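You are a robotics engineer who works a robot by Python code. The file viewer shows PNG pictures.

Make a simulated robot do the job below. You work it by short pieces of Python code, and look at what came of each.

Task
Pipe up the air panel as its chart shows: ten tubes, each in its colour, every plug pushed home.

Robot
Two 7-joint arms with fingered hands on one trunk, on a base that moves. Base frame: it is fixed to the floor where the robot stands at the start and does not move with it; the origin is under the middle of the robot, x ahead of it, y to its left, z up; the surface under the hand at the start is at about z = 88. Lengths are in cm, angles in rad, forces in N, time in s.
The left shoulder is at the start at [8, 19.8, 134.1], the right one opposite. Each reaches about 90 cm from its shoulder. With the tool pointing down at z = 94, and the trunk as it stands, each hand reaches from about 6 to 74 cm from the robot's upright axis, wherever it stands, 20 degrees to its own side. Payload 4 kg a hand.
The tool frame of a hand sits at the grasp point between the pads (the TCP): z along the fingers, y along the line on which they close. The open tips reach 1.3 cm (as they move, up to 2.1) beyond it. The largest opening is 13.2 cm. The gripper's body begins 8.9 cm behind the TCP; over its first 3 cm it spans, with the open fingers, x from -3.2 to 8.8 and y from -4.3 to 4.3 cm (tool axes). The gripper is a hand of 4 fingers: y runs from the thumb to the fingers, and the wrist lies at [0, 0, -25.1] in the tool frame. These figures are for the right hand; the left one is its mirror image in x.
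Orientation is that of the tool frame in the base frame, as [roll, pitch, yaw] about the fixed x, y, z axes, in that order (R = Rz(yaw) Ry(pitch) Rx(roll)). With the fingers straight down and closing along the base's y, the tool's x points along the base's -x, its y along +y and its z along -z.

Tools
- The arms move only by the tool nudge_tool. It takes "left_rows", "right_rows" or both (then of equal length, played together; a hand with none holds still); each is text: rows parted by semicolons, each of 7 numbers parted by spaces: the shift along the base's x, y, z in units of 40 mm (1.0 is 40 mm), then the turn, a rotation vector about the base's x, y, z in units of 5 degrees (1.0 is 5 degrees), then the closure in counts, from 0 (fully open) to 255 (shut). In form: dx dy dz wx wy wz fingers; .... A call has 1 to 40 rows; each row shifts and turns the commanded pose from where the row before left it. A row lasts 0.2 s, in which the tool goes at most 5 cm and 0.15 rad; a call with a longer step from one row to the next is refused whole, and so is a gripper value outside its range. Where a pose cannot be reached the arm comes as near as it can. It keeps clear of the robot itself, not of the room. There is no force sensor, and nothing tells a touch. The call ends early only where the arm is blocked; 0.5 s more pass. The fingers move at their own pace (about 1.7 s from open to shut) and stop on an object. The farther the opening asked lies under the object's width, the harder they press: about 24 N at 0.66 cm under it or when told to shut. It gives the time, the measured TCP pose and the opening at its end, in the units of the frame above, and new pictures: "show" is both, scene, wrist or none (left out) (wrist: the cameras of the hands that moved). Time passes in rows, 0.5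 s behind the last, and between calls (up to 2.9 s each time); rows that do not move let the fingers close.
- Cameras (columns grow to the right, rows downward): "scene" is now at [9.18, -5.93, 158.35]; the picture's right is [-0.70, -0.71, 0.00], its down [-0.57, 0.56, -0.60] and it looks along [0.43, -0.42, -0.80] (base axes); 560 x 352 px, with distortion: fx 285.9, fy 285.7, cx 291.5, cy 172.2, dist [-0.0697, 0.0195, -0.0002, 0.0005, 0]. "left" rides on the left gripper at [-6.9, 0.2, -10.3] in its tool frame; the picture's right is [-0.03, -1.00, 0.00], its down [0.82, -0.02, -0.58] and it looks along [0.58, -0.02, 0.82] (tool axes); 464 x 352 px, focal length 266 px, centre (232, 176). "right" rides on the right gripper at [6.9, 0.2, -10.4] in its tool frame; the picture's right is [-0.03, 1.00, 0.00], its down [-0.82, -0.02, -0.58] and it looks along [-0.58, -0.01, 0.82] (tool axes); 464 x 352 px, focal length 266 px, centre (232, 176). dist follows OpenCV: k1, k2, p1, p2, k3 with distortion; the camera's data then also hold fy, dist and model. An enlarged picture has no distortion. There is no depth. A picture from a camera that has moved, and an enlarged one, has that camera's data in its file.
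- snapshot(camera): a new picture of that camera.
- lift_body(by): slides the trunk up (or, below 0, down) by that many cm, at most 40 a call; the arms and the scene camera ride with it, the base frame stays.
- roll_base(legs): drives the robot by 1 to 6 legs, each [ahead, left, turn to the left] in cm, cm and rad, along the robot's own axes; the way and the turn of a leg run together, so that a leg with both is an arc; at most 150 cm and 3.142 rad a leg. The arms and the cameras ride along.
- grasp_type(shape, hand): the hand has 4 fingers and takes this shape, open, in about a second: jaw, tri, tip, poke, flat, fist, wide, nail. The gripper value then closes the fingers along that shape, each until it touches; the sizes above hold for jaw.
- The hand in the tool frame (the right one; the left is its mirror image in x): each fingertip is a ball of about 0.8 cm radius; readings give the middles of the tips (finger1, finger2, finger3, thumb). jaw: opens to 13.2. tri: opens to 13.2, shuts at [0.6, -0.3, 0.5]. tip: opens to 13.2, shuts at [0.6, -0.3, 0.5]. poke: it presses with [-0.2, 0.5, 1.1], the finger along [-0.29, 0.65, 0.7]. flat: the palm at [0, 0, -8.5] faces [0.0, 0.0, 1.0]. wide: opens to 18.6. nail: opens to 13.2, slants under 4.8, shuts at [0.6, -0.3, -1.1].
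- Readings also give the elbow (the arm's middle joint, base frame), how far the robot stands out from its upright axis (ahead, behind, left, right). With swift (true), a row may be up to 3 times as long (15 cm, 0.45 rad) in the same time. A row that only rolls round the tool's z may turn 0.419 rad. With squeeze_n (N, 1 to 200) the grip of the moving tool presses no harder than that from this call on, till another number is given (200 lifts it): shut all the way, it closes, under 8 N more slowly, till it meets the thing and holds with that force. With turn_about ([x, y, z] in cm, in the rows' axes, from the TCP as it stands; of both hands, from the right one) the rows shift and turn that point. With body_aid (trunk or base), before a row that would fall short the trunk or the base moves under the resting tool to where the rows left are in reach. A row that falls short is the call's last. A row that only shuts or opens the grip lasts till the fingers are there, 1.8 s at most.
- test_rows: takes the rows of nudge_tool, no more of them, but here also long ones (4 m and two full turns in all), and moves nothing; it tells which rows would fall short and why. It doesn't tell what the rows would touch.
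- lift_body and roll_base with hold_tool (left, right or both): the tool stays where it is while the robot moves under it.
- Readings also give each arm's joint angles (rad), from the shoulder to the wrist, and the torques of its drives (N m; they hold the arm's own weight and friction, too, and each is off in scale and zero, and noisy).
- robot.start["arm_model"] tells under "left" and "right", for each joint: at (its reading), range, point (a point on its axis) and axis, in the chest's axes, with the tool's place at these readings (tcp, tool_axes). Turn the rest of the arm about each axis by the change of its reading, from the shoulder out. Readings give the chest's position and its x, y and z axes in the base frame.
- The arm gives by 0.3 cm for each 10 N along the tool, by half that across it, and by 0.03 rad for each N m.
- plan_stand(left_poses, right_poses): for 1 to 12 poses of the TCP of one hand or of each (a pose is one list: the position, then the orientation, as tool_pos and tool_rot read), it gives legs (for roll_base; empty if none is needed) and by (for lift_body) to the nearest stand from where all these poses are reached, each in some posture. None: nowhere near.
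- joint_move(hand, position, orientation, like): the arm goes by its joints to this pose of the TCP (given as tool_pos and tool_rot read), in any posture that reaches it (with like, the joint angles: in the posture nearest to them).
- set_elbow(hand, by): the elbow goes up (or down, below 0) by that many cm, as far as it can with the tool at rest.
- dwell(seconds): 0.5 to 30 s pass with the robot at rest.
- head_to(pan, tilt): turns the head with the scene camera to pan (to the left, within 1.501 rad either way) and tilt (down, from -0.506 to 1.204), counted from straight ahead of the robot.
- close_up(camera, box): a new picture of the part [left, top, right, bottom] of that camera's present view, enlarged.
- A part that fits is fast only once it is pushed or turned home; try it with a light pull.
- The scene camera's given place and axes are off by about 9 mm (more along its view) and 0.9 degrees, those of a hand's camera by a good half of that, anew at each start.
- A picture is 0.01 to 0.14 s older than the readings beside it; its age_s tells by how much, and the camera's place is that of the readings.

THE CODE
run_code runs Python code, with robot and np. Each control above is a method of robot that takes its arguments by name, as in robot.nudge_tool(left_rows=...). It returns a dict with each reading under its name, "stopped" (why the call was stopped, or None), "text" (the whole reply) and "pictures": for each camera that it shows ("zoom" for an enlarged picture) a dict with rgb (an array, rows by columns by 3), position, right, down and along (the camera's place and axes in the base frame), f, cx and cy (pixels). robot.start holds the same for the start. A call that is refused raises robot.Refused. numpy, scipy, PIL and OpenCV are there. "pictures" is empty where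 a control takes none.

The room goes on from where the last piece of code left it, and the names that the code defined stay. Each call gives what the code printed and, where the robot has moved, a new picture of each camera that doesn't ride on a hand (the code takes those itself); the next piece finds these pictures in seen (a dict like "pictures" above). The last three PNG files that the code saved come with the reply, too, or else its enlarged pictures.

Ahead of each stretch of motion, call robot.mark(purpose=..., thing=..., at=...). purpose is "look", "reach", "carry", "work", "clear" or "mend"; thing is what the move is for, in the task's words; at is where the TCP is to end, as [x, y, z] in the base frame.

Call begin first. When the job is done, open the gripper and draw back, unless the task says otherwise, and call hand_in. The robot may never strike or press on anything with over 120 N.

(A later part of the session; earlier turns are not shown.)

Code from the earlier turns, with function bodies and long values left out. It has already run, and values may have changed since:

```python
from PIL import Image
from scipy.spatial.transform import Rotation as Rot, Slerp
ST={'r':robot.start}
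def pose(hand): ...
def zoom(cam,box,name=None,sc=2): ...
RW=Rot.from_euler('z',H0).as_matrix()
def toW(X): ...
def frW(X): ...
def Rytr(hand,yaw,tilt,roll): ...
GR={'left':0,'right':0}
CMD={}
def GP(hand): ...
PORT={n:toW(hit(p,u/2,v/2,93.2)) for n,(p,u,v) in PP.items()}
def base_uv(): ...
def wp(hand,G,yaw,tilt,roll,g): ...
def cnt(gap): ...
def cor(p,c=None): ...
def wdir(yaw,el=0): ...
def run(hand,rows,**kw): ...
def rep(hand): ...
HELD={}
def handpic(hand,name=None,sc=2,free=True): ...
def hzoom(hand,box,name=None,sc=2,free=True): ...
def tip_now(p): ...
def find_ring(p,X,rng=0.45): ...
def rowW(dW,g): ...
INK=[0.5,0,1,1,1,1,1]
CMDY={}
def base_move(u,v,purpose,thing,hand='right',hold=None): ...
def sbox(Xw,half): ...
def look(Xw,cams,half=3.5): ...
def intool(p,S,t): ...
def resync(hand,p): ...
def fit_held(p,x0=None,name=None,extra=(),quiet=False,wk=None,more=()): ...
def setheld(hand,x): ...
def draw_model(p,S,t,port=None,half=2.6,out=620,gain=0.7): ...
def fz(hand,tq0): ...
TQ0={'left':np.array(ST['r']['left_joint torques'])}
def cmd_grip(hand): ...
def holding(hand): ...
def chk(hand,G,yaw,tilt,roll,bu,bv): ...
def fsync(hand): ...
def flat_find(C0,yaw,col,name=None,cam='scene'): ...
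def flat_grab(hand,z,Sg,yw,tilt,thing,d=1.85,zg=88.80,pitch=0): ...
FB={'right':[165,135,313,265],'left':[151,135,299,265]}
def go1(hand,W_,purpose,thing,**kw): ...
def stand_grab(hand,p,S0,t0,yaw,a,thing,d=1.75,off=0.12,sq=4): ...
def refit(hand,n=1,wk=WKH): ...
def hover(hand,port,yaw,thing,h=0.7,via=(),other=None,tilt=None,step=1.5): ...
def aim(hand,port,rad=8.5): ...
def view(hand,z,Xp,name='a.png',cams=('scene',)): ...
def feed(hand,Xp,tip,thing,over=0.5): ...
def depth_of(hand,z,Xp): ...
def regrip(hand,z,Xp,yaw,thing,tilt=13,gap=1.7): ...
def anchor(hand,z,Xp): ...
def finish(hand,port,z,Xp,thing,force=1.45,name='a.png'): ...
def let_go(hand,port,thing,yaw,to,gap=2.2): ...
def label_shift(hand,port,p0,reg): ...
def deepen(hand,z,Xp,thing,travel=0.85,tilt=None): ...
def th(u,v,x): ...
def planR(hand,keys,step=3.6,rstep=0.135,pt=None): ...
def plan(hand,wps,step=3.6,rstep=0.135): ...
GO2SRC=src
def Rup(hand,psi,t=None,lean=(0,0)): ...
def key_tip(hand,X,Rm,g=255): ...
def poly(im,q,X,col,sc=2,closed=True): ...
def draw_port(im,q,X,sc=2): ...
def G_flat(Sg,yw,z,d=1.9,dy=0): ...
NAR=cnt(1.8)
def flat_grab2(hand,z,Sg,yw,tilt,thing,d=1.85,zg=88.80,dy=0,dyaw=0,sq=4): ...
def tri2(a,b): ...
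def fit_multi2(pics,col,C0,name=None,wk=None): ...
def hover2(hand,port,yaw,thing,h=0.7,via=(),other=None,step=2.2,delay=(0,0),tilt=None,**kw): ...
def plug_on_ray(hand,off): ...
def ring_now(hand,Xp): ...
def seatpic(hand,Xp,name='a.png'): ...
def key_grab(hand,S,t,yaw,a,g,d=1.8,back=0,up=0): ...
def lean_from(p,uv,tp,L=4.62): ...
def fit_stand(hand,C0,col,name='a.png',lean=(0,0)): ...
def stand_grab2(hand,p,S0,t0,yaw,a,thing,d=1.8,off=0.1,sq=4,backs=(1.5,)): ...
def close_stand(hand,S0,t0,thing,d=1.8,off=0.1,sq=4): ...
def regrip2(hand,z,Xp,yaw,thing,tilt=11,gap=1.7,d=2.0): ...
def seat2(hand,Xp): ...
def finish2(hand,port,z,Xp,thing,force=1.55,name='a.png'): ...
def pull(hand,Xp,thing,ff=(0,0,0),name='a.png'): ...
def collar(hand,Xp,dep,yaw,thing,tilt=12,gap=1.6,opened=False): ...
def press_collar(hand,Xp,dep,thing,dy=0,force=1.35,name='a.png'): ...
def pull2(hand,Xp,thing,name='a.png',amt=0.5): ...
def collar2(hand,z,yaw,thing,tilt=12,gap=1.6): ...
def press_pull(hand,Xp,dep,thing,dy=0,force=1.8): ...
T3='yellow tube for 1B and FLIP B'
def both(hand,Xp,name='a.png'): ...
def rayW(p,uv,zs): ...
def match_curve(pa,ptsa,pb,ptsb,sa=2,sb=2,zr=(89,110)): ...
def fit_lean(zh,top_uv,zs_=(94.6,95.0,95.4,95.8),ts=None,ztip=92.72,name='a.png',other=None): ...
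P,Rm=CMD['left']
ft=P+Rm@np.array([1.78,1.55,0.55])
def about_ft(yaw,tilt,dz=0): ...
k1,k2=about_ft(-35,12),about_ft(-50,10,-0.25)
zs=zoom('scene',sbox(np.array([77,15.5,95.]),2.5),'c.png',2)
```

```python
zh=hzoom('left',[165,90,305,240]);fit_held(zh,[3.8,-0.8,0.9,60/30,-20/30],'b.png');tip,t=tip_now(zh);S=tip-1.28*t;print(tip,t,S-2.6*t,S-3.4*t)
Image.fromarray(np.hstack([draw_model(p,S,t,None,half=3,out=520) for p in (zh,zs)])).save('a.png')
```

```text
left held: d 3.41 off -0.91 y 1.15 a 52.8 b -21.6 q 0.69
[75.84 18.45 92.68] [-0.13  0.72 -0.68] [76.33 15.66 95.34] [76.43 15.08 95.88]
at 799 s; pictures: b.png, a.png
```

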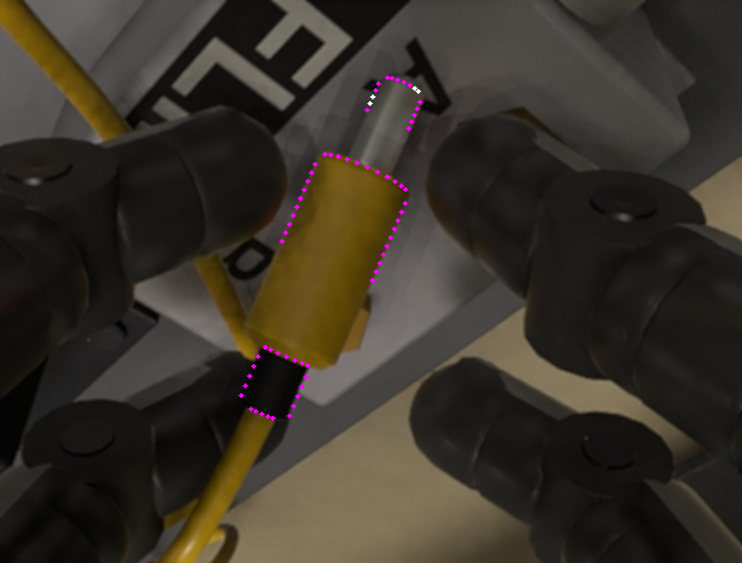

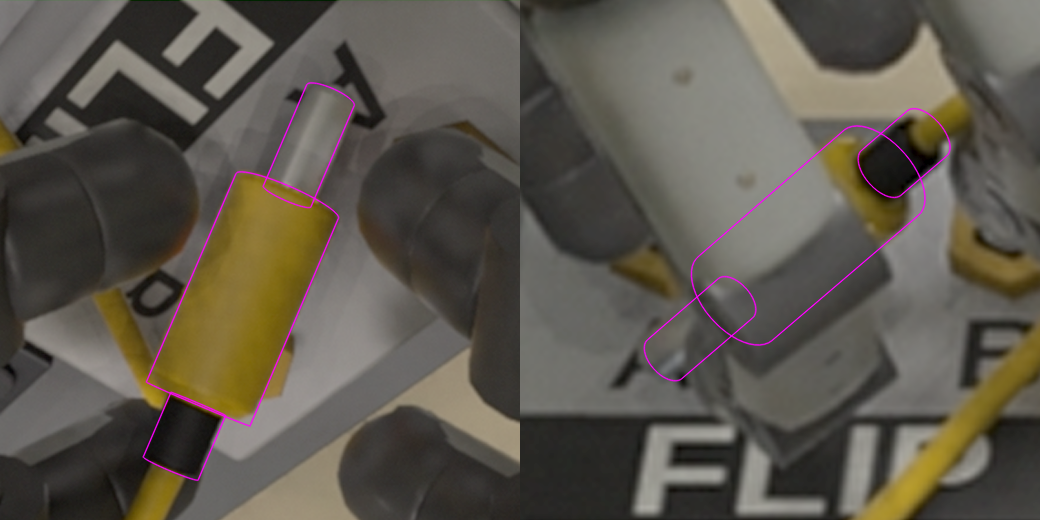

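```python
def on_plane(hand,z,ztop):
    """slide the fitted plug along the view ray until its tip touches that level"""
    o=toW(cor(z)['position']);tip,t=tip_now(z);zt=ztop+0.28*np.hypot(*t[:2]);S=tip-1.28*t;dS=S-o;S=S+dS*(zt-tip[2])/dS[2];q_=HELD[hand]['q'];setheld(hand,intool(z,S,t));HELD[hand]['q']=q_;return S,t
S,t=on_plane('left',zh,92.72);resync('left',zh);G=S-1.9*t;print(S,t,G,cmd_grip('left'))
W_=[wp('left',G+1.0*wdir(-80)+[0,0,-0.1],-56,10,180,cnt(2.3)),wp('left',G,-60,10,180,cnt(2.3))]
go1('left',W_,'mend',T3,step=0.7,rstep=0.09)
zh=hzoom('left',[165,110,305,250]);fit_held(zh,intool(zh,S,t),'b.png');S,t=on_plane('left',zh,92.72);print(S,t)
```

```text
in tool: d 3.35 off -1.21 y 1.13 a 52.8 b -21.6
[75.88 17.66 93.8 ] [-0.13  0.72 -0.68] [76.12 16.3  95.1 ] [77.74 15.31 95.26]
left t 800.9 grip [76.16 16.36 95.17] ytr [-62.7  10.  177.5] gap 2.18 meas-cmd [0.05 0.06 0.07] tq [0.26, 20.57, 11.05, 5.25, 0.44, 0.04, 0.01]
in tool: d 1.93 off 0.02 y 0.01 a 55.2 b -14.7
left held: d 1.49 off -1.08 y -0.52 a 32.4 b -12.2 q 0.31
in tool: d 1.61 off -0.84 y -0.52 a 32.4 b -12.2
[76.18 17.91 94.  ] [-0.01  0.43 -0.91]
at 801 s; pictures: scene, b.png
```

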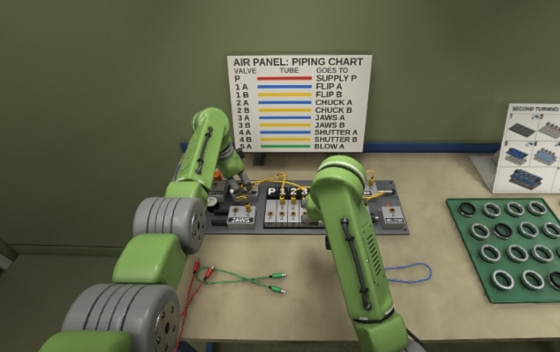

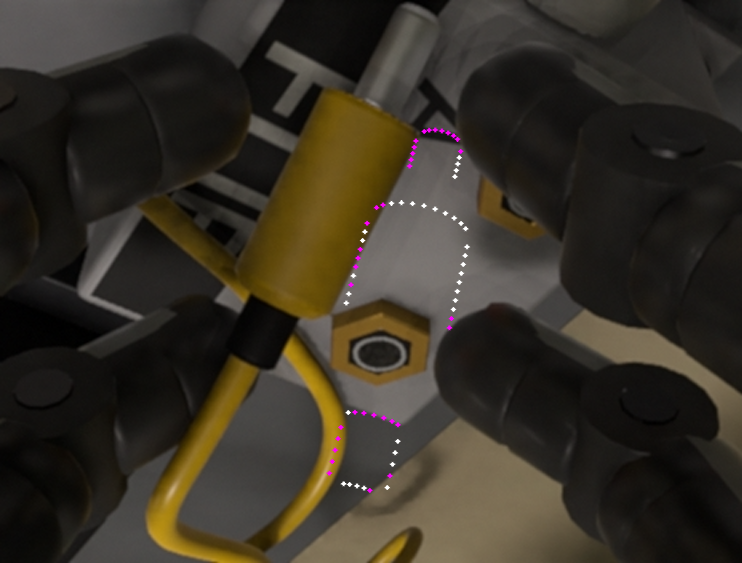

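```python
fit_held(zh,[3.5,-1.3,1.3,55/30,-22/30],'b.png');S,t=on_plane('left',zh,92.72);print(S,t,'tip',S+1.28*t,'top',S-2.6*t);handpic('left','a.png',2);zs=zoom('scene',sbox(np.array([77,15.5,95.]),2.5),'c.png',2)
```

```text
left held: d 3.60 off -0.85 y 1.32 a 62.4 b -25.4 q 0.72
in tool: d 3.60 off -0.65 y 1.32 a 62.4 b -25.4
[74.83 18.98 93.66] [ 0.01  0.83 -0.55] tip [74.85 20.05 92.95] top [74.8  16.82 95.11]
at 801 s; pictures: b.png, a.png, c.png
```

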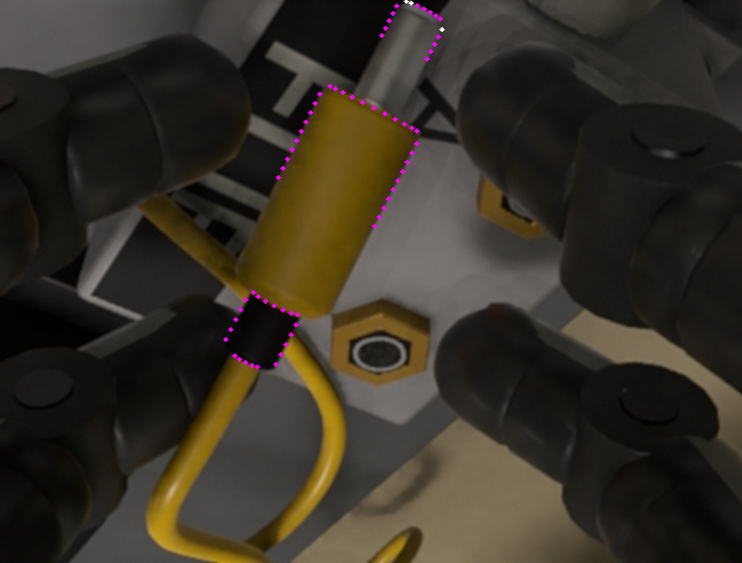

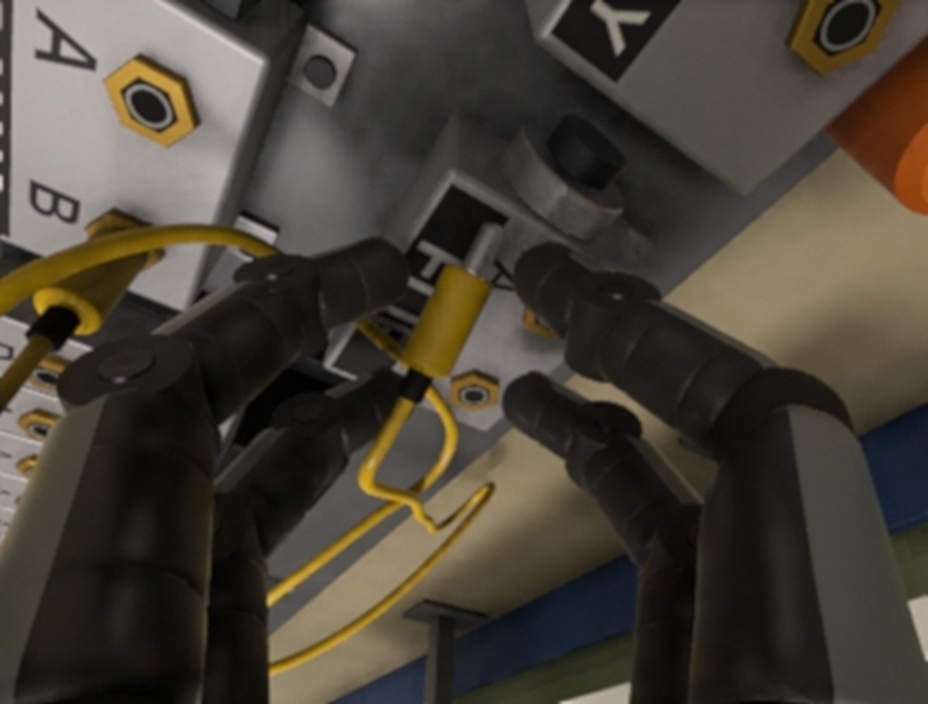

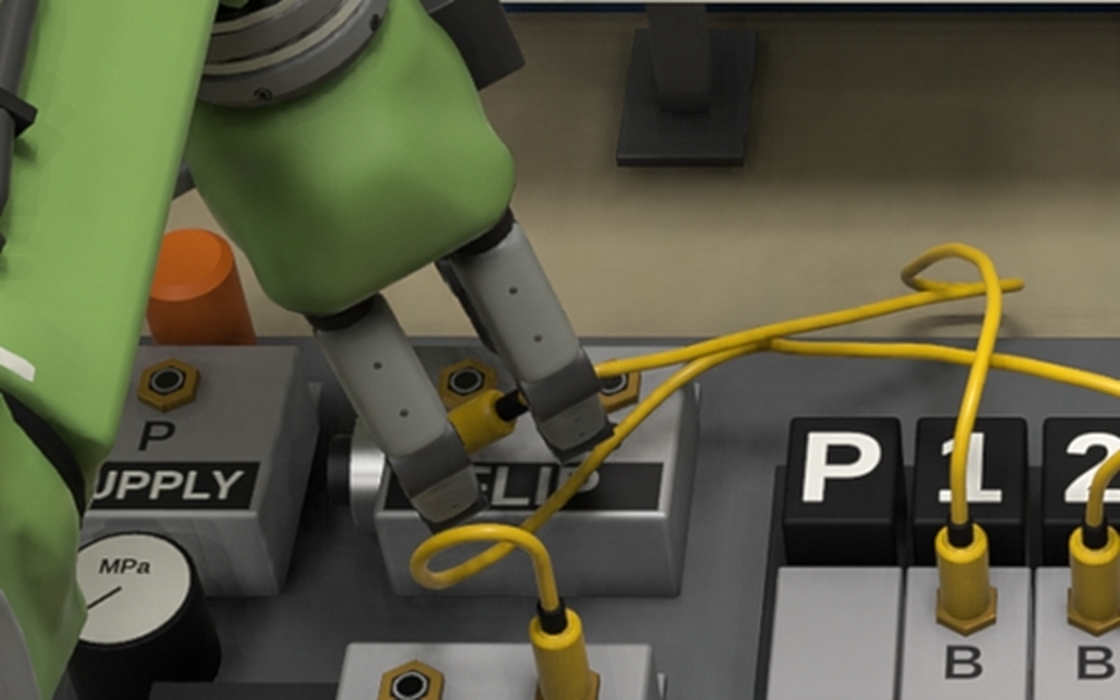

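```python
resync('left',zh);g=cmd_grip('left');G=np.array([74.6,16.0,95.0]);print(g,chk('left',G,-72,12,180,*base_uv()[:2]))
go1('left',[wp('left',G,-72,12,180,cnt(2.3))],'mend',T3,step=0.5,rstep=0.07)
handpic('left','a.png',2);zs=zoom('scene',sbox(np.array([77,15.5,95.]),2.5),'c.png',2)
```

```text
[76.13 16.3  95.13] (False, array([ 62.,  30.,  37.,  20., 123.,  80.]))
left t 802.5 grip [74.41 15.89 94.88] ytr [-73.2  11.9 179. ] gap 2.18 meas-cmd [-0.18 -0.11 -0.11] tq [0.39, 19.85, 11.31, 5.8, 0.49, 0.09, 0.06]
at 803 s; pictures: scene, a.png, c.png
```

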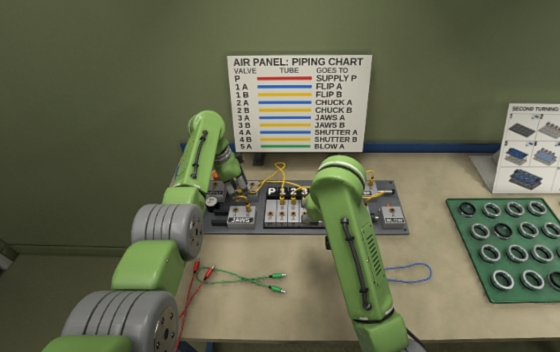

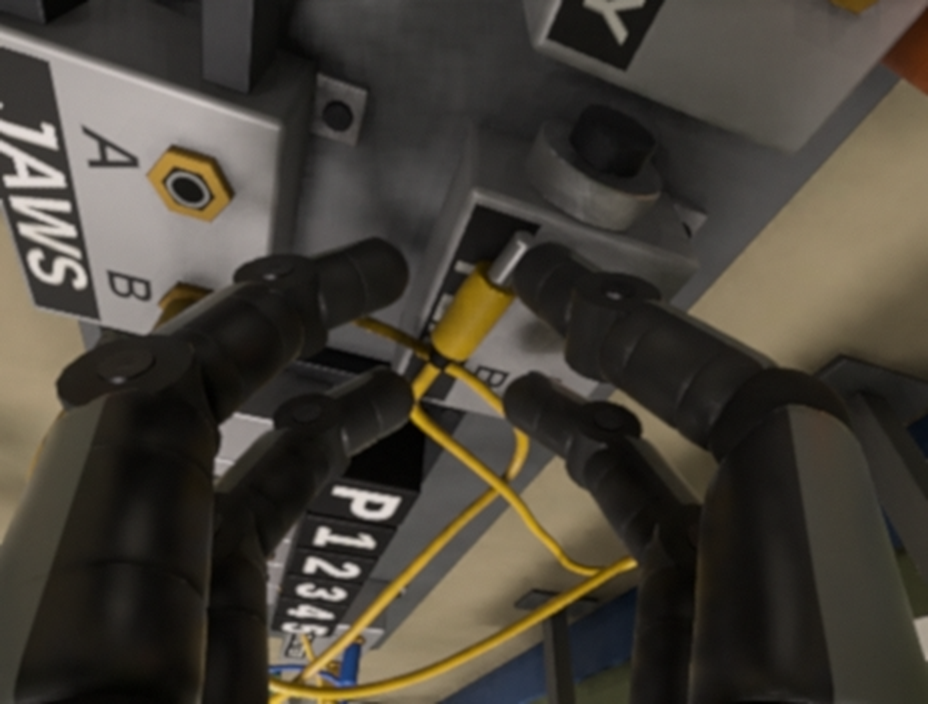

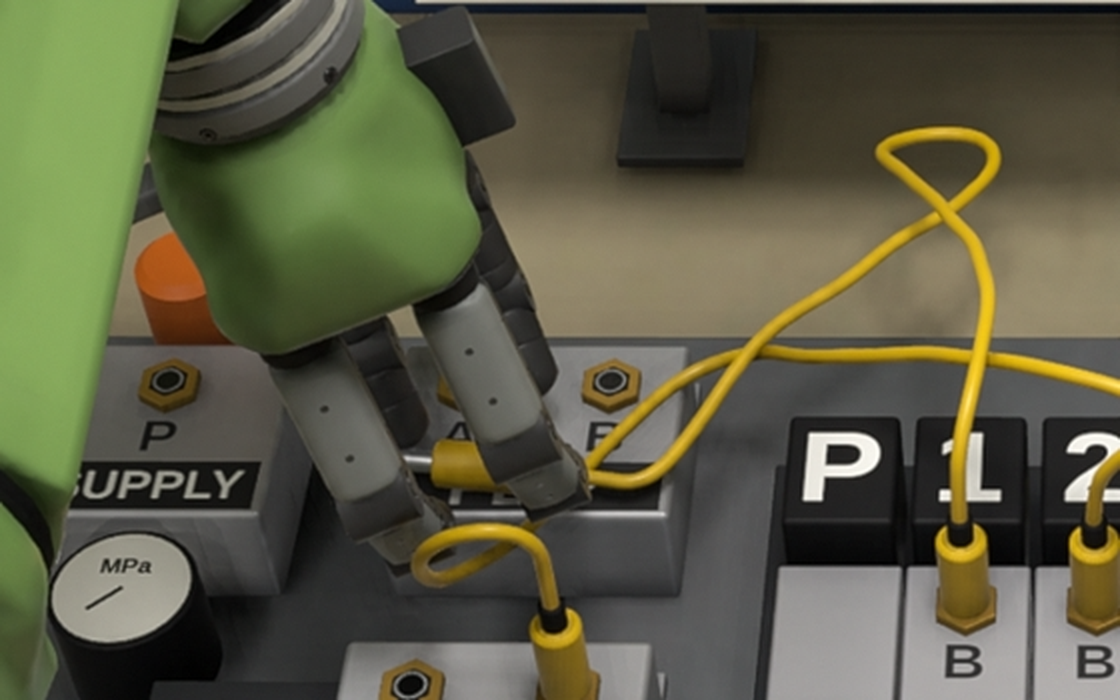

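```python
zh=hzoom('left',[185,100,305,215]);fit_held(zh,intool(zh,np.array([74.7,18.9,93.36]),wdir(80)),'b.png');tip,t=tip_now(zh);print(tip,t)
for bu in (4.6,8,10):
  for yw_,tl in [(-95,-5),(-95,-15),(-95,-25),(-85,-10)]: print(bu,yw_,tl,chk('left',[74.5,17.2,93.5],yw_,tl,180,bu,1.9),chk('left',[75,31,92.],yw_,tl,180,bu,1.9))
```

```text
in tool: d 3.13 off 1.58 y 0.39 a 102.1 b -27.9
left held: d 3.16 off 1.51 y 0.58 a 98.1 b -27.6 q 0.60
[74.76 20.03 93.16] [ 0.17  0.98 -0.06]
4.6 -95 -5 (True, array([ 65.,  32.,  40.,  17., 126.,  78.])) (True, array([ 66.,  33.,  40.,  24., 127.,  72.]))
4.6 -95 -15 (True, array([ 65.,  33.,  40.,  15., 127.,  76.])) (True, array([ 65.,  32.,  40.,  22., 126.,  71.]))
4.6 -95 -25 (True, array([ 65.,  33.,  40.,  13., 126.,  78.])) (True, array([ 65.,  32.,  40.,  20., 126.,  71.]))
4.6 -85 -10 (True, array([ 65.,  33.,  40.,  16., 127.,  77.])) (True, array([ 66.,  33.,  40.,  23., 127.,  73.]))
8 -95 -5 (False, array([ 61.,  28.,  36.,  17., 123.,  83.])) (False, array([ 63.,  30.,  37.,  24., 122.,  81.]))
8 -95 -15 (False, array([ 62.,  29.,  36.,  15., 123.,  84.])) (False, array([ 62.,  29.,  36.,  22., 122.,  79.]))
8 -95 -25 (False, array([ 62.,  29.,  36.,  13., 122.,  86.])) (False, array([ 62.,  28.,  36.,  20., 121.,  79.]))
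8 -85 -10 (False, array([ 62.,  29.,  36.,  16., 123.,  85.])) (False, array([ 63.,  30.,  37.,  23., 122.,  82.]))
10 -95 -5 (False, array([ 59.,  26.,  34.,  18., 123.,  83.])) (False, array([ 61.,  28.,  35.,  24., 123.,  80.]))
10 -95 -15 (False, array([ 60.,  27.,  34.,  15., 123.,  83.])) (False, array([ 60.,  27.,  34.,  22., 122.,  78.]))
10 -95 -25 (False, array([ 60.,  27.,  34.,  13., 122.,  85.])) (False, array([ 60.,  26.,  34.,  20., 122.,  78.]))
10 -85 -10 (False, array([ 60.,  27.,  35.,  16., 123.,  84.])) (False, array([ 61.,  28.,  35.,  23., 122.,  81.]))
at 803 s; pictures: b.png
```

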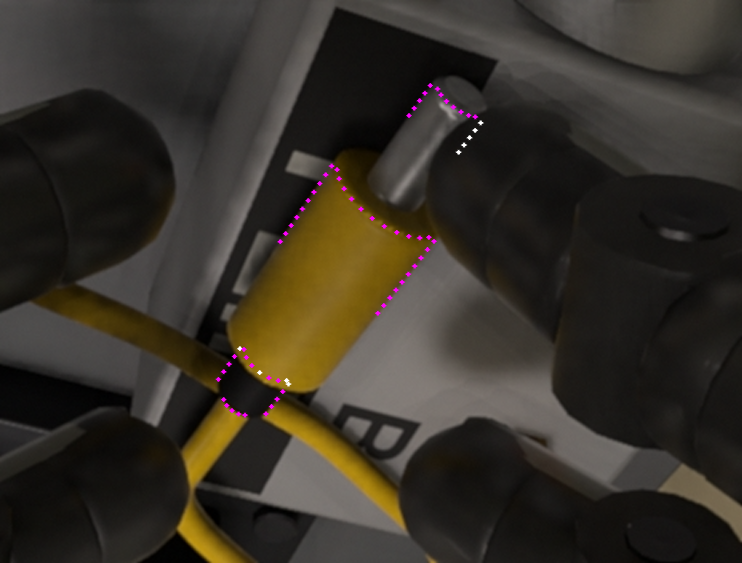

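```python
pa=handpic('left');pts=[(415,410),(500,485),(560,560),(630,565),(520,625),(400,680),(290,690)]
c=match_curve(pa,pts[:3],zs,[(590,478),(650,478),(760,345),(850,270),(945,215),(995,160),(960,130),(885,150)],zr=(88,106))
c=match_curve(pa,pts[3:],zs,[(995,160),(960,130),(885,150),(945,215),(980,260),(990,310),(965,440),(958,520)],zr=(88,110))
for bu in (7,8.5):
  for yw_,tl in [(-100,-45),(-100,-55),(-100,-65),(-90,-55)]: print(bu,yw_,tl,chk('left',[74.3,17.0,93.5],yw_,tl,180,bu,1.9))
print(GO2SRC); print(FB,NAR,cnt(2.0))
```

```text
[74.  12.9 93.3] 1.2
[78.  10.4 93.9] 0.1
[82.8  5.5 94.1] 0.8
[86.3  5.7 93.9] 0.4
[80.7  5.5 97. ] 1.4
[76.4  4.1 99. ] 0.3
[72.5  4.  99.6] 0.7
7 -100 -45 (True, array([ 65.,  32.,  37.,   9., 124.,  82.]))
7 -100 -55 (True, array([ 67.,  31.,  36.,   7., 123.,  87.]))
7 -100 -65 (True, array([ 69.,  31.,  35.,   7., 121.,  92.]))
7 -90 -55 (True, array([ 70.,  31.,  37.,   8., 123.,  95.]))
8.5 -100 -45 (False, array([ 63.,  29.,  35.,   9., 120.,  89.]))
8.5 -100 -55 (True, array([ 65.,  31.,  36.,   7., 122.,  87.]))
8.5 -100 -65 (True, array([ 67.,  30.,  35.,   6., 121.,  92.]))
8.5 -90 -55 (True, array([ 68.,  31.,  37.,   8., 123.,  95.]))
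    for h in W_: CMDY[h]=list(ytr_of(h,W_[h][-1][1])) if isinstance(W_[h][-1],tuple) else list(W_[h][-1][3:6]);rep(h)
    return r

{'right': [165, 135, 313, 265], 'left': [151, 135, 299, 265]} 220 216
at 803 s; pictures: none, as the robot has not moved
```

```python
print([ (k,v) for k,v in ST['r'].items() if 'stand' in k or 'ahead' in k]);print([ (k,v) for k,v in robot.start.items() if 'stand' in k or 'ahead' in k])
for bu,bv in [(7,-4),(7,-7),(6,-8),(5,-10),(8,-4)]:
  print(bu,bv,[ (tl,chk('left',[74.3,17.0,93.5],-103,tl,180,bu,bv)) for tl in (-55,-62)],chk('left',[77.6,14.5,96],-25,30,180,bu,bv))
print(rep('right'))
```

```text
[('stands out', [76.0, 27.5, 27.5, 28.5])]
[('stands out', [66.5, 27.5, 28.6, 49.3])]
7 -4 [(-55, (True, array([ 64.,  28.,  35.,  11., 118.,  85.]))), (-62, (True, array([ 65.,  30.,  36.,   9., 121.,  84.])))] (False, array([ 53.,  20.,  27.,  22., 114.,  71.]))
7 -7 [(-55, (False, array([ 63.,  28.,  34.,  13., 118.,  83.]))), (-62, (True, array([ 64.,  28.,  35.,  11., 117.,  85.])))] (False, array([ 54.,  20.,  27.,  23., 114.,  71.]))
6 -8 [(-55, (True, array([ 64.,  28.,  35.,  13., 118.,  82.]))), (-62, (True, array([ 65.,  30.,  37.,  11., 121.,  80.])))] (False, array([ 55.,  21.,  28.,  23., 115.,  69.]))
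5 -10 [(-55, (True, array([ 64.,  29.,  36.,  14., 118.,  80.]))), (-62, (True, array([ 65.,  30.,  37.,  13., 121.,  78.])))] (False, array([ 56.,  22.,  30.,  24., 117.,  68.]))
8 -4 [(-55, (False, array([ 63.,  28.,  34.,  11., 118.,  85.]))), (-62, (True, array([ 64.,  28.,  34.,  10., 117.,  87.])))] (False, array([ 52.,  19.,  26.,  22., 113.,  72.]))
right t 802.5 grip [ 58.02  -6.09 105.95] ytr [ -0.  25. 180.] gap 2.21 meas-cmd [ 0.02 -0.08 -0.05] tq [-0.14, 10.17, 11.53, 5.62, -0.1, 0.09, -0.01]
None
at 803 s; pictures: none, as the robot has not moved
```

```python
S=tip-1.28*t;S,t=on_plane('left',zh,93.36-0.28);Sg=np.r_[S[:2],93.36];yw=80.;print(Sg)
y_=dict(CMDY);base_move(4.8,-10,'mend',T3,'left',hold='left');fsync('left');fsync('right');CMDY.update(y_);rep('left');rep('right')
def kf(z_,tl,yaw=yw-3,g=cnt(2.0),back=0): return (G_flat(Sg,yw,z_,1.85+back),Rytr('left',yaw,tl,0),g)
K=[(np.array([74.5,16.3,96.0]),Rytr('left',-88,-10,180),cnt(2.2)),kf(95.6,35),kf(94.8,55)]
go1('left',K,'mend',T3,step=1.5,rstep=0.11,dry=True)
```

```text
in tool: d 3.33 off 1.30 y 0.67 a 98.1 b -27.6
[74.48 18.92 93.36]
base [  4.71  -9.72 135.83] [4.12, -34.42, -0.425]
left t 806.0 grip [74.58 16.1  94.98] ytr [-73.2  12.  179. ] gap 2.18 meas-cmd [-0.03  0.07  0.01] tq [-0.27, 21.62, 11.09, 5.38, 0.44, 0.2, -0.03]
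right t 806.0 grip [ 58.24 -17.88 106.05] ytr [ -0.5  25.1 180.2] gap 2.21 meas-cmd [0.02 0.03 0.05] tq [-0.26, 10.91, 11.17, 5.26, -0.19, 0.21, -0.05]
rows 15 hand gap [33. 33. 32. 31. 30. 29. 27. 25. 23. 20. 18. 16. 13. 12. 11. 11.] min 11.3 tcp dist [41. 41. 41. 41. 41. 41. 41. 41. 41. 41. 41. 41. 41. 41. 41. 41.]
left True D,out,ex,ey,ez,bend
 [[ 64.  31.  38.  26. 123.  84.]
 [ 64.  32.  39.  23. 124.  86.]
 [ 63.  31.  39.  20. 124.  84.]
 [ 62.  29.  37.  18. 123.  80.]
 [ 62.  28.  36.  15. 120.  79.]
 [ 64.  29.  36.  14. 119.  81.]]
at 806 s; pictures: scene
```

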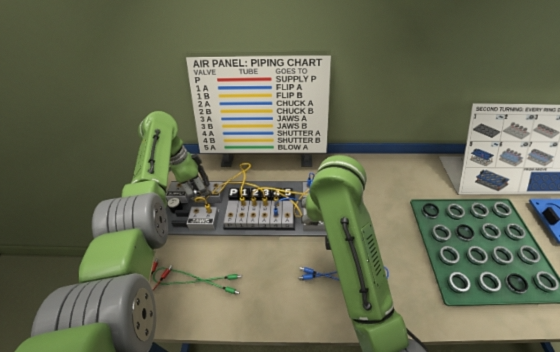

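```python
r=go1('left',K,'mend',T3,step=1.5,rstep=0.11,force=True)
if r:
    z=hzoom('left',FB['left']);fit_held(z,intool(z,Sg,wdir(yw)),'a.png');print(tip_now(z));handpic('left','b.png',2)
```

```text
left t 809.8 grip [74.03 17.03 94.83] ytr [76.7 54.8  0. ] gap 2.03 meas-cmd [-0.13 -0.07  0.03] tq [0.03, 18.95, 11.11, 5.62, -0.49, -0.48, 0.02]
in tool: d 1.92 off 1.46 y -0.01 a 35.2 b 3.4
left held: d 1.92 off 1.59 y -0.11 a 32.7 b 3.5 q 0.76
(array([74.77, 20.08, 93.09]), array([ 0.17,  0.98, -0.04]))
at 810 s; pictures: scene, a.png, b.png
```

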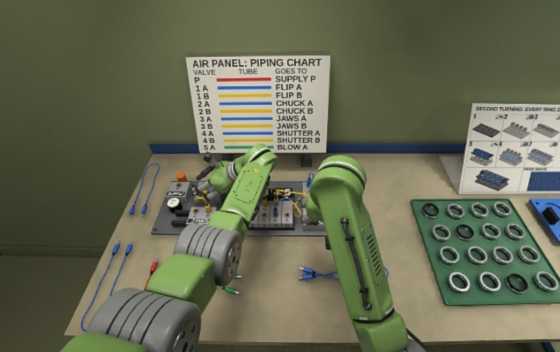

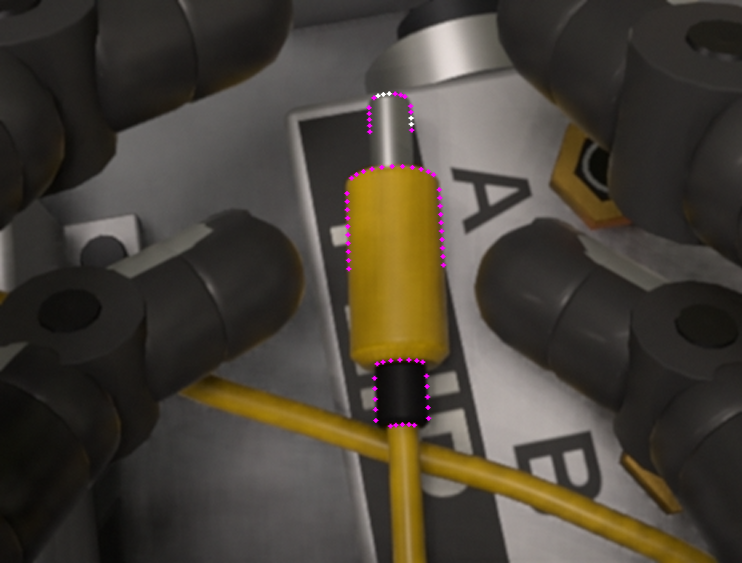

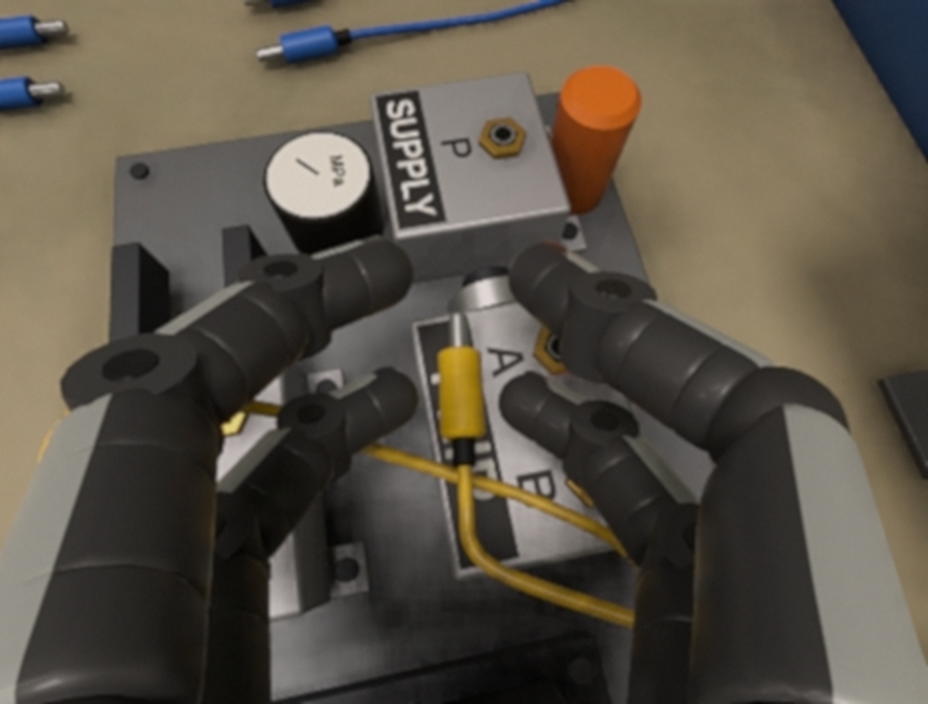

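```python
S,t=on_plane('left',z,93.33-0.28);Sg=np.r_[S[:2],93.36];resync('left',z);print(Sg);tq=np.array(ST['r']['left_joint torques'])
r=go1('left',[kf(94.1,57,yaw=79),kf(93.47,57,yaw=79)],'mend',T3,step=0.8,force=True)
z=hzoom('left',FB['left']);fit_held(z,intool(z,Sg,wdir(yw)),'a.png');print(fz('left',tq));print(tip_now(z))
```

```text
in tool: d 1.83 off 1.36 y -0.10 a 32.7 b 3.5
[74.53 18.74 93.36]
left t 810.7 grip [74.18 16.77 93.6 ] ytr [78.9 57.2  0.1] gap 2.03 meas-cmd [-0.03 -0.16  0.13] tq [-0.04, 18.28, 9.8, 4.25, 0.0, -0.39, -0.06]
in tool: d 2.01 off 0.27 y -0.06 a 32.8 b 1.1
left held: d 1.99 off 0.36 y -0.00 a 31.3 b 1.9 q 0.73
[1.51 0.24 1.81]
(array([74.65, 20.  , 93.19]), array([ 0.16,  0.99, -0.03]))
at 811 s; pictures: scene, a.png
```

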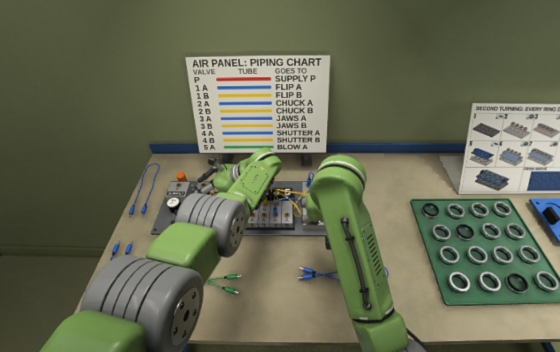

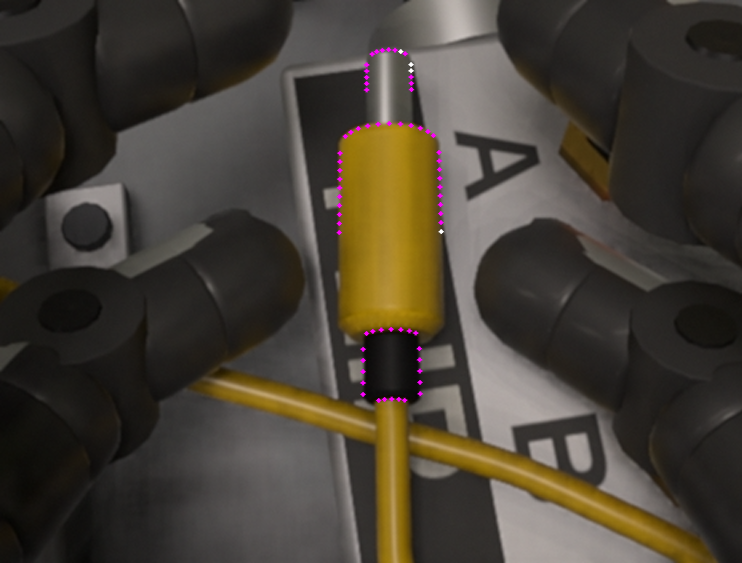

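```python
robot.mark(purpose='mend',thing=T3,at=list(CMD['left'][0].round(1)))
run('left',[rowW([0.02,0.1,-0.12],GR['left']),rowW([0,0,0],255)],squeeze_n=4)
z=hzoom('left',FB['left'],free=False);fit_held(z,[1.9,0.15,0,32/30,0],'a.png',wk=[1,1,0.6,1,1,1,1]);print(ST['r']['left_fingertips'],holding('left'));rep('left')
```

```text
left held: d 1.98 off 0.53 y -0.07 a 34.9 b 2.4 q 0.72
[[-1.75, 0.78, 0.68], [1.81, 1.22, 0.64], [1.84, -1.4, 0.65], [-1.79, -0.4, 0.72]] True
left t 812.1 grip [74.01 16.93 93.54] ytr [78.8 57.   0.2] gap 0.0 meas-cmd [-0.22 -0.09  0.19] tq [0.83, 17.96, 8.67, 3.68, 0.2, -0.18, -0.05]
at 812 s; pictures: scene, a.png
```

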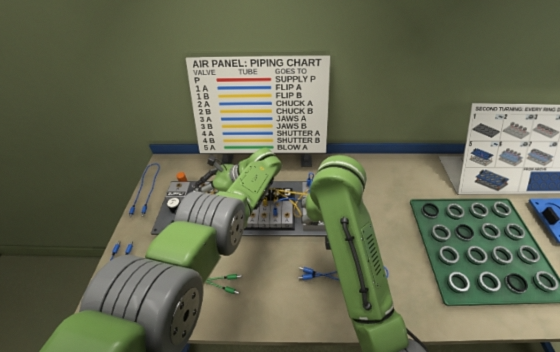

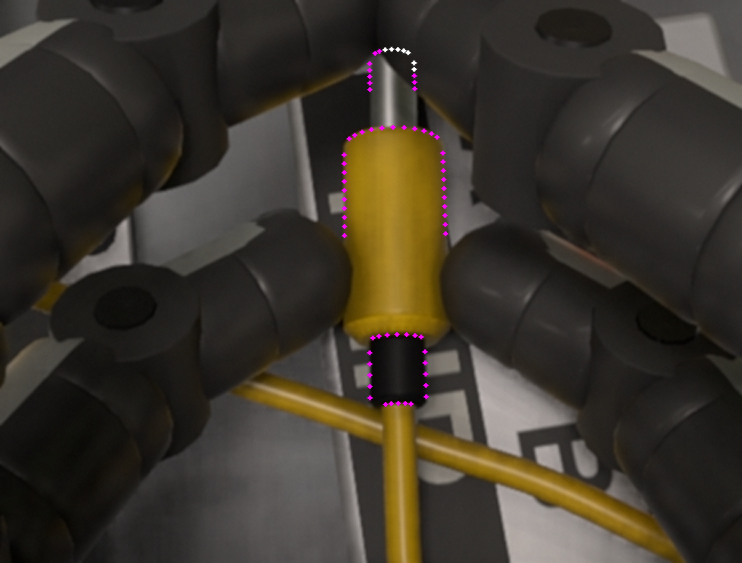

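```python
plug_on_ray('left',0.25);print(HELD['left']['x'],pose('left')[0]-CMD['left'][0])
x=HELD['left']['x'];g=cmd_grip('left');Rm=Rup('left',-25+180)
K=[(g+[0,0,1.2],CMD['left'][1],255),(np.array([75.2,16.5,98.0]),Rytr('left',-85,-20,180),255),(np.array([76.8,15.3,98.6]),Rytr('left',-50,15,180),255),key_tip('left',PORT['FB']+[0,0,1.6],Rm),key_tip('left',PORT['FB']+[0,0,0.8],Rm)]
r=go1('left',K,'carry',T3,step=1.2,rstep=0.1,force=True)
Xp,tip,t,ok=aim('left','FB',rad=5);both('left',Xp,'a.png');handpic('left','b.png',2);print(ST['r']['left_fingertips'])
```

```text
[ 1.86  0.25 -0.07  1.16  0.08] [-0.23  0.01  0.19]
left t 817.8 grip [77.19 14.51 97.02] ytr [-19.8  34.7 184.4] gap 0.0 meas-cmd [-0.1  -0.03 -0.04] tq [0.73, 16.24, 11.17, 5.9, 0.5, 0.66, 0.02]
left held: d 1.94 off 0.68 y -0.10 a 40.2 b -0.2 q 0.69
[('FA', array([ 0.  , -0.03]))]
tip-port [0.08 0.16 0.62] axis [-0.07  0.08 -0.99] ports seen
[[-1.75, 0.78, 0.68], [1.83, 1.03, 0.61], [1.83, -1.13, 0.54], [-1.79, -0.42, 0.58]]
at 818 s; pictures: scene, a.png, b.png
```

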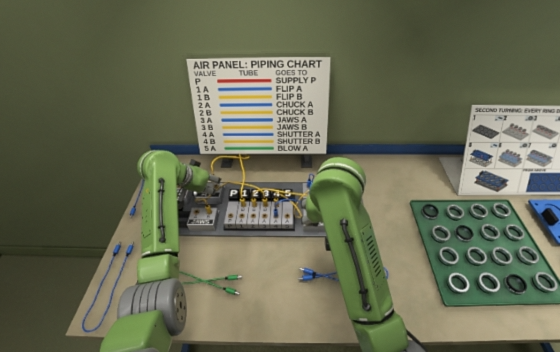

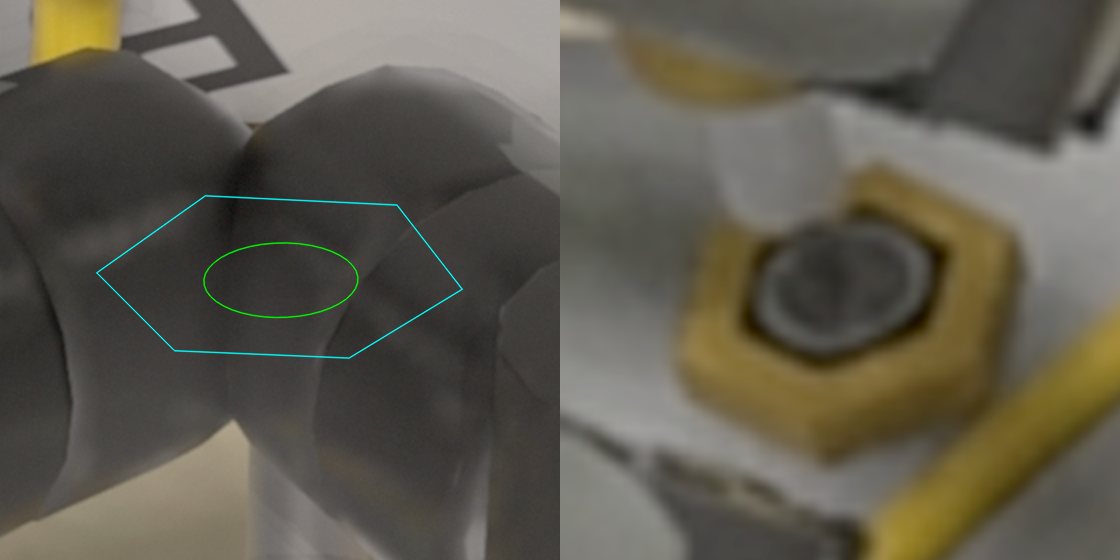

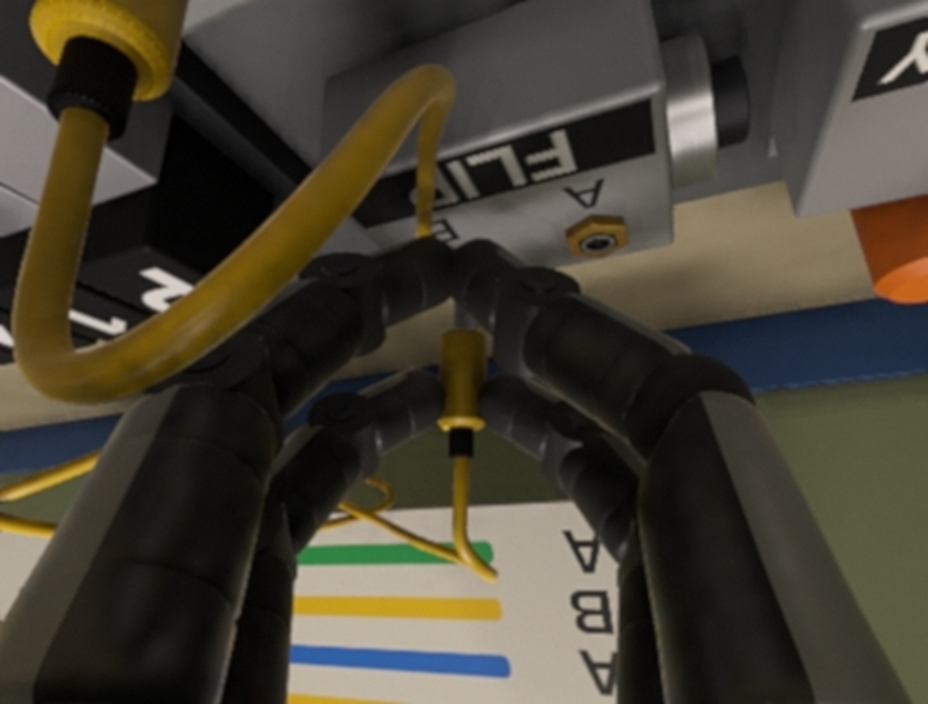

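```python
zz=look(Xp+[0,0,0.5],['scene'],2.0)[0];Xs,uvs,scs=find_ring(zz,Xp,0.4);print('ring in scene',Xs-Xp,scs)
Image.fromarray(draw_model(zz,tip-1.28*t+(Xs-Xp),t,Xs,half=2.2,out=600)).save('b.png')
```

```text
ring in scene [-0.01  0.01  0.  ] 0.18336667120456696
at 818 s; pictures: b.png
```

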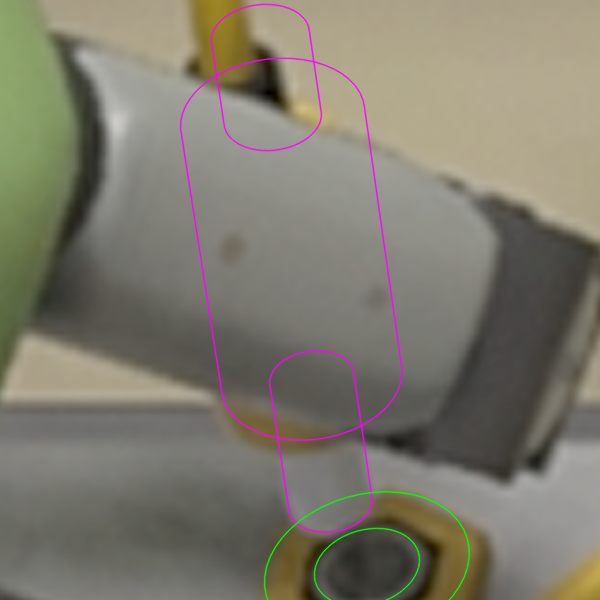

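```python
z=feed('left',Xp,tip,T3,over=0.6);rep('left');print(ST['r']['left_fingertips']);both('left',Xp,'a.png');handpic('left','b.png',2);
```

```text
left held: d 1.93 off 0.73 y -0.10 a 39.3 b -0.7 q 0.66
t 819.0 F [1.5 0.4 3.1] tip-port [ 0.1   0.1  -0.35] axis [-0.05  0.08 -1.  ]
left t 819.0 grip [77.01 14.48 96.01] ytr [-19.6  34.9 184.6] gap 0.0 meas-cmd [-0.2   0.1   0.16] tq [0.27, 13.2, 8.74, 4.74, 0.26, 0.06, -0.03]
[[-1.81, 0.73, 0.7], [1.83, 1.03, 0.61], [1.83, -1.13, 0.54], [-1.79, -0.42, 0.58]]
at 819 s; pictures: scene, a.png, b.png
```

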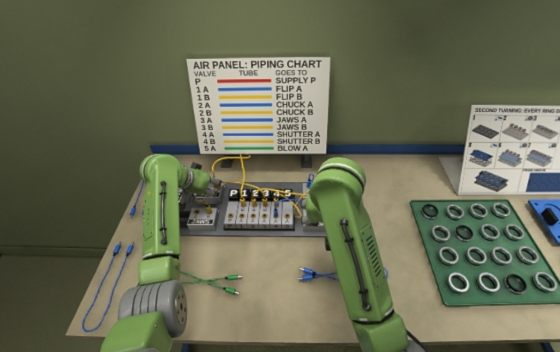

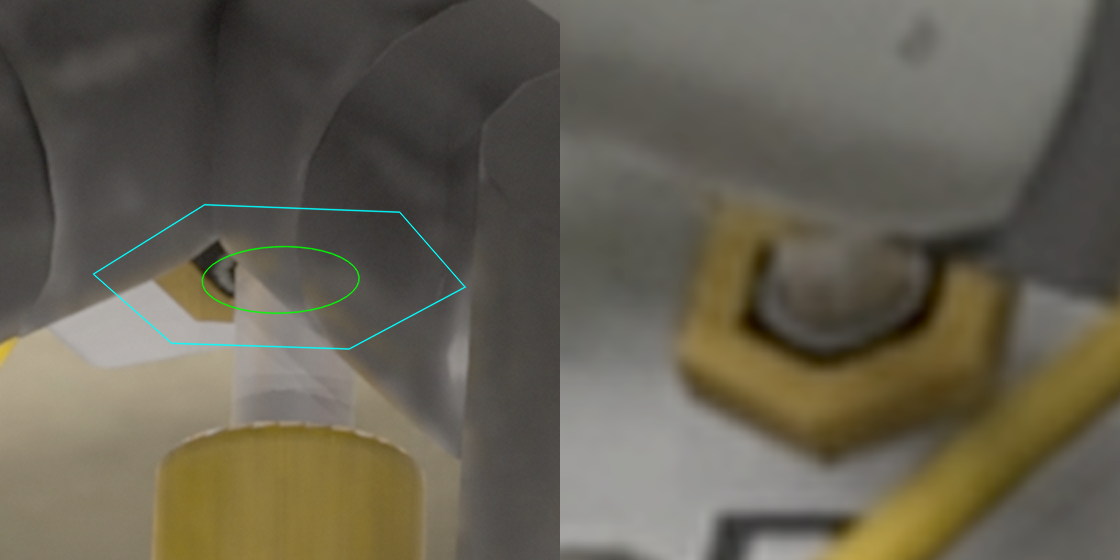

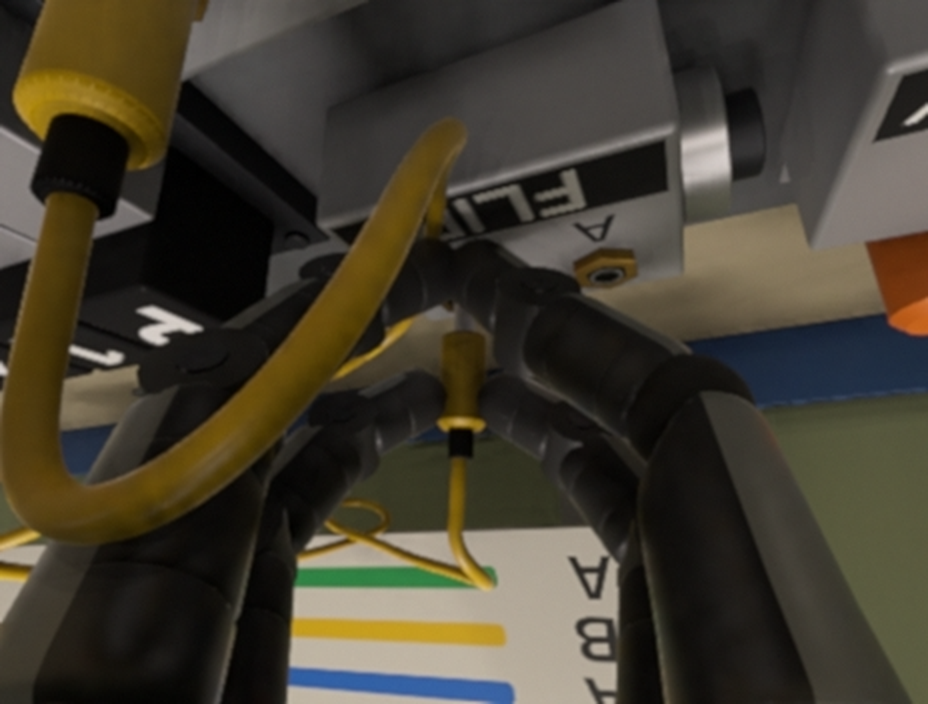

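```python
P,Rm=CMD['left'];c=frW(Xp+[0,0,1.0]);K=[]
for ang,dz in ((-12,0.0),(-24,-0.12),(-26,-0.42)):
    Q=Rot.from_rotvec([0,0,np.radians(ang)]).as_matrix();P2=c+Q@(P-c)+[0,0,dz]+RW@np.array([0.08,-0.05,0]);R2=Q@Rm;K.append((toW(P2+R2@GP('left')),R2,255))
r=go1('left',K,'work',T3,step=0.35,rstep=0.06,force=True);print(fz('left',TQ0['left']),ST['r']['left_fingertips'])
z=refit('left',wk=INK);print(depth_of('left',z,Xp),tip_now(z));both('left',Xp,'a.png');handpic('left','b.png',2);
```

```text
left t 821.5 grip [77.09 14.41 96.03] ytr [-45.9  34.9 184.3] gap 0.0 meas-cmd [-0.19 -0.08  0.6 ] tq [1.63, 13.47, 6.62, 2.1, -0.76, -0.14, -0.15]
[-1.03 -1.19  8.84] [[-1.83, 0.82, 0.6], [1.83, 1.03, 0.61], [1.83, -1.13, 0.54], [-1.75, -0.31, 0.61]]
left held: d 1.87 off 0.63 y -0.10 a 42.7 b -1.9 q 0.73
0.24715143916927218 (array([77.57, 14.47, 92.83]), array([-0.03,  0.15, -0.99]))
at 821 s; pictures: scene, a.png, b.png
```

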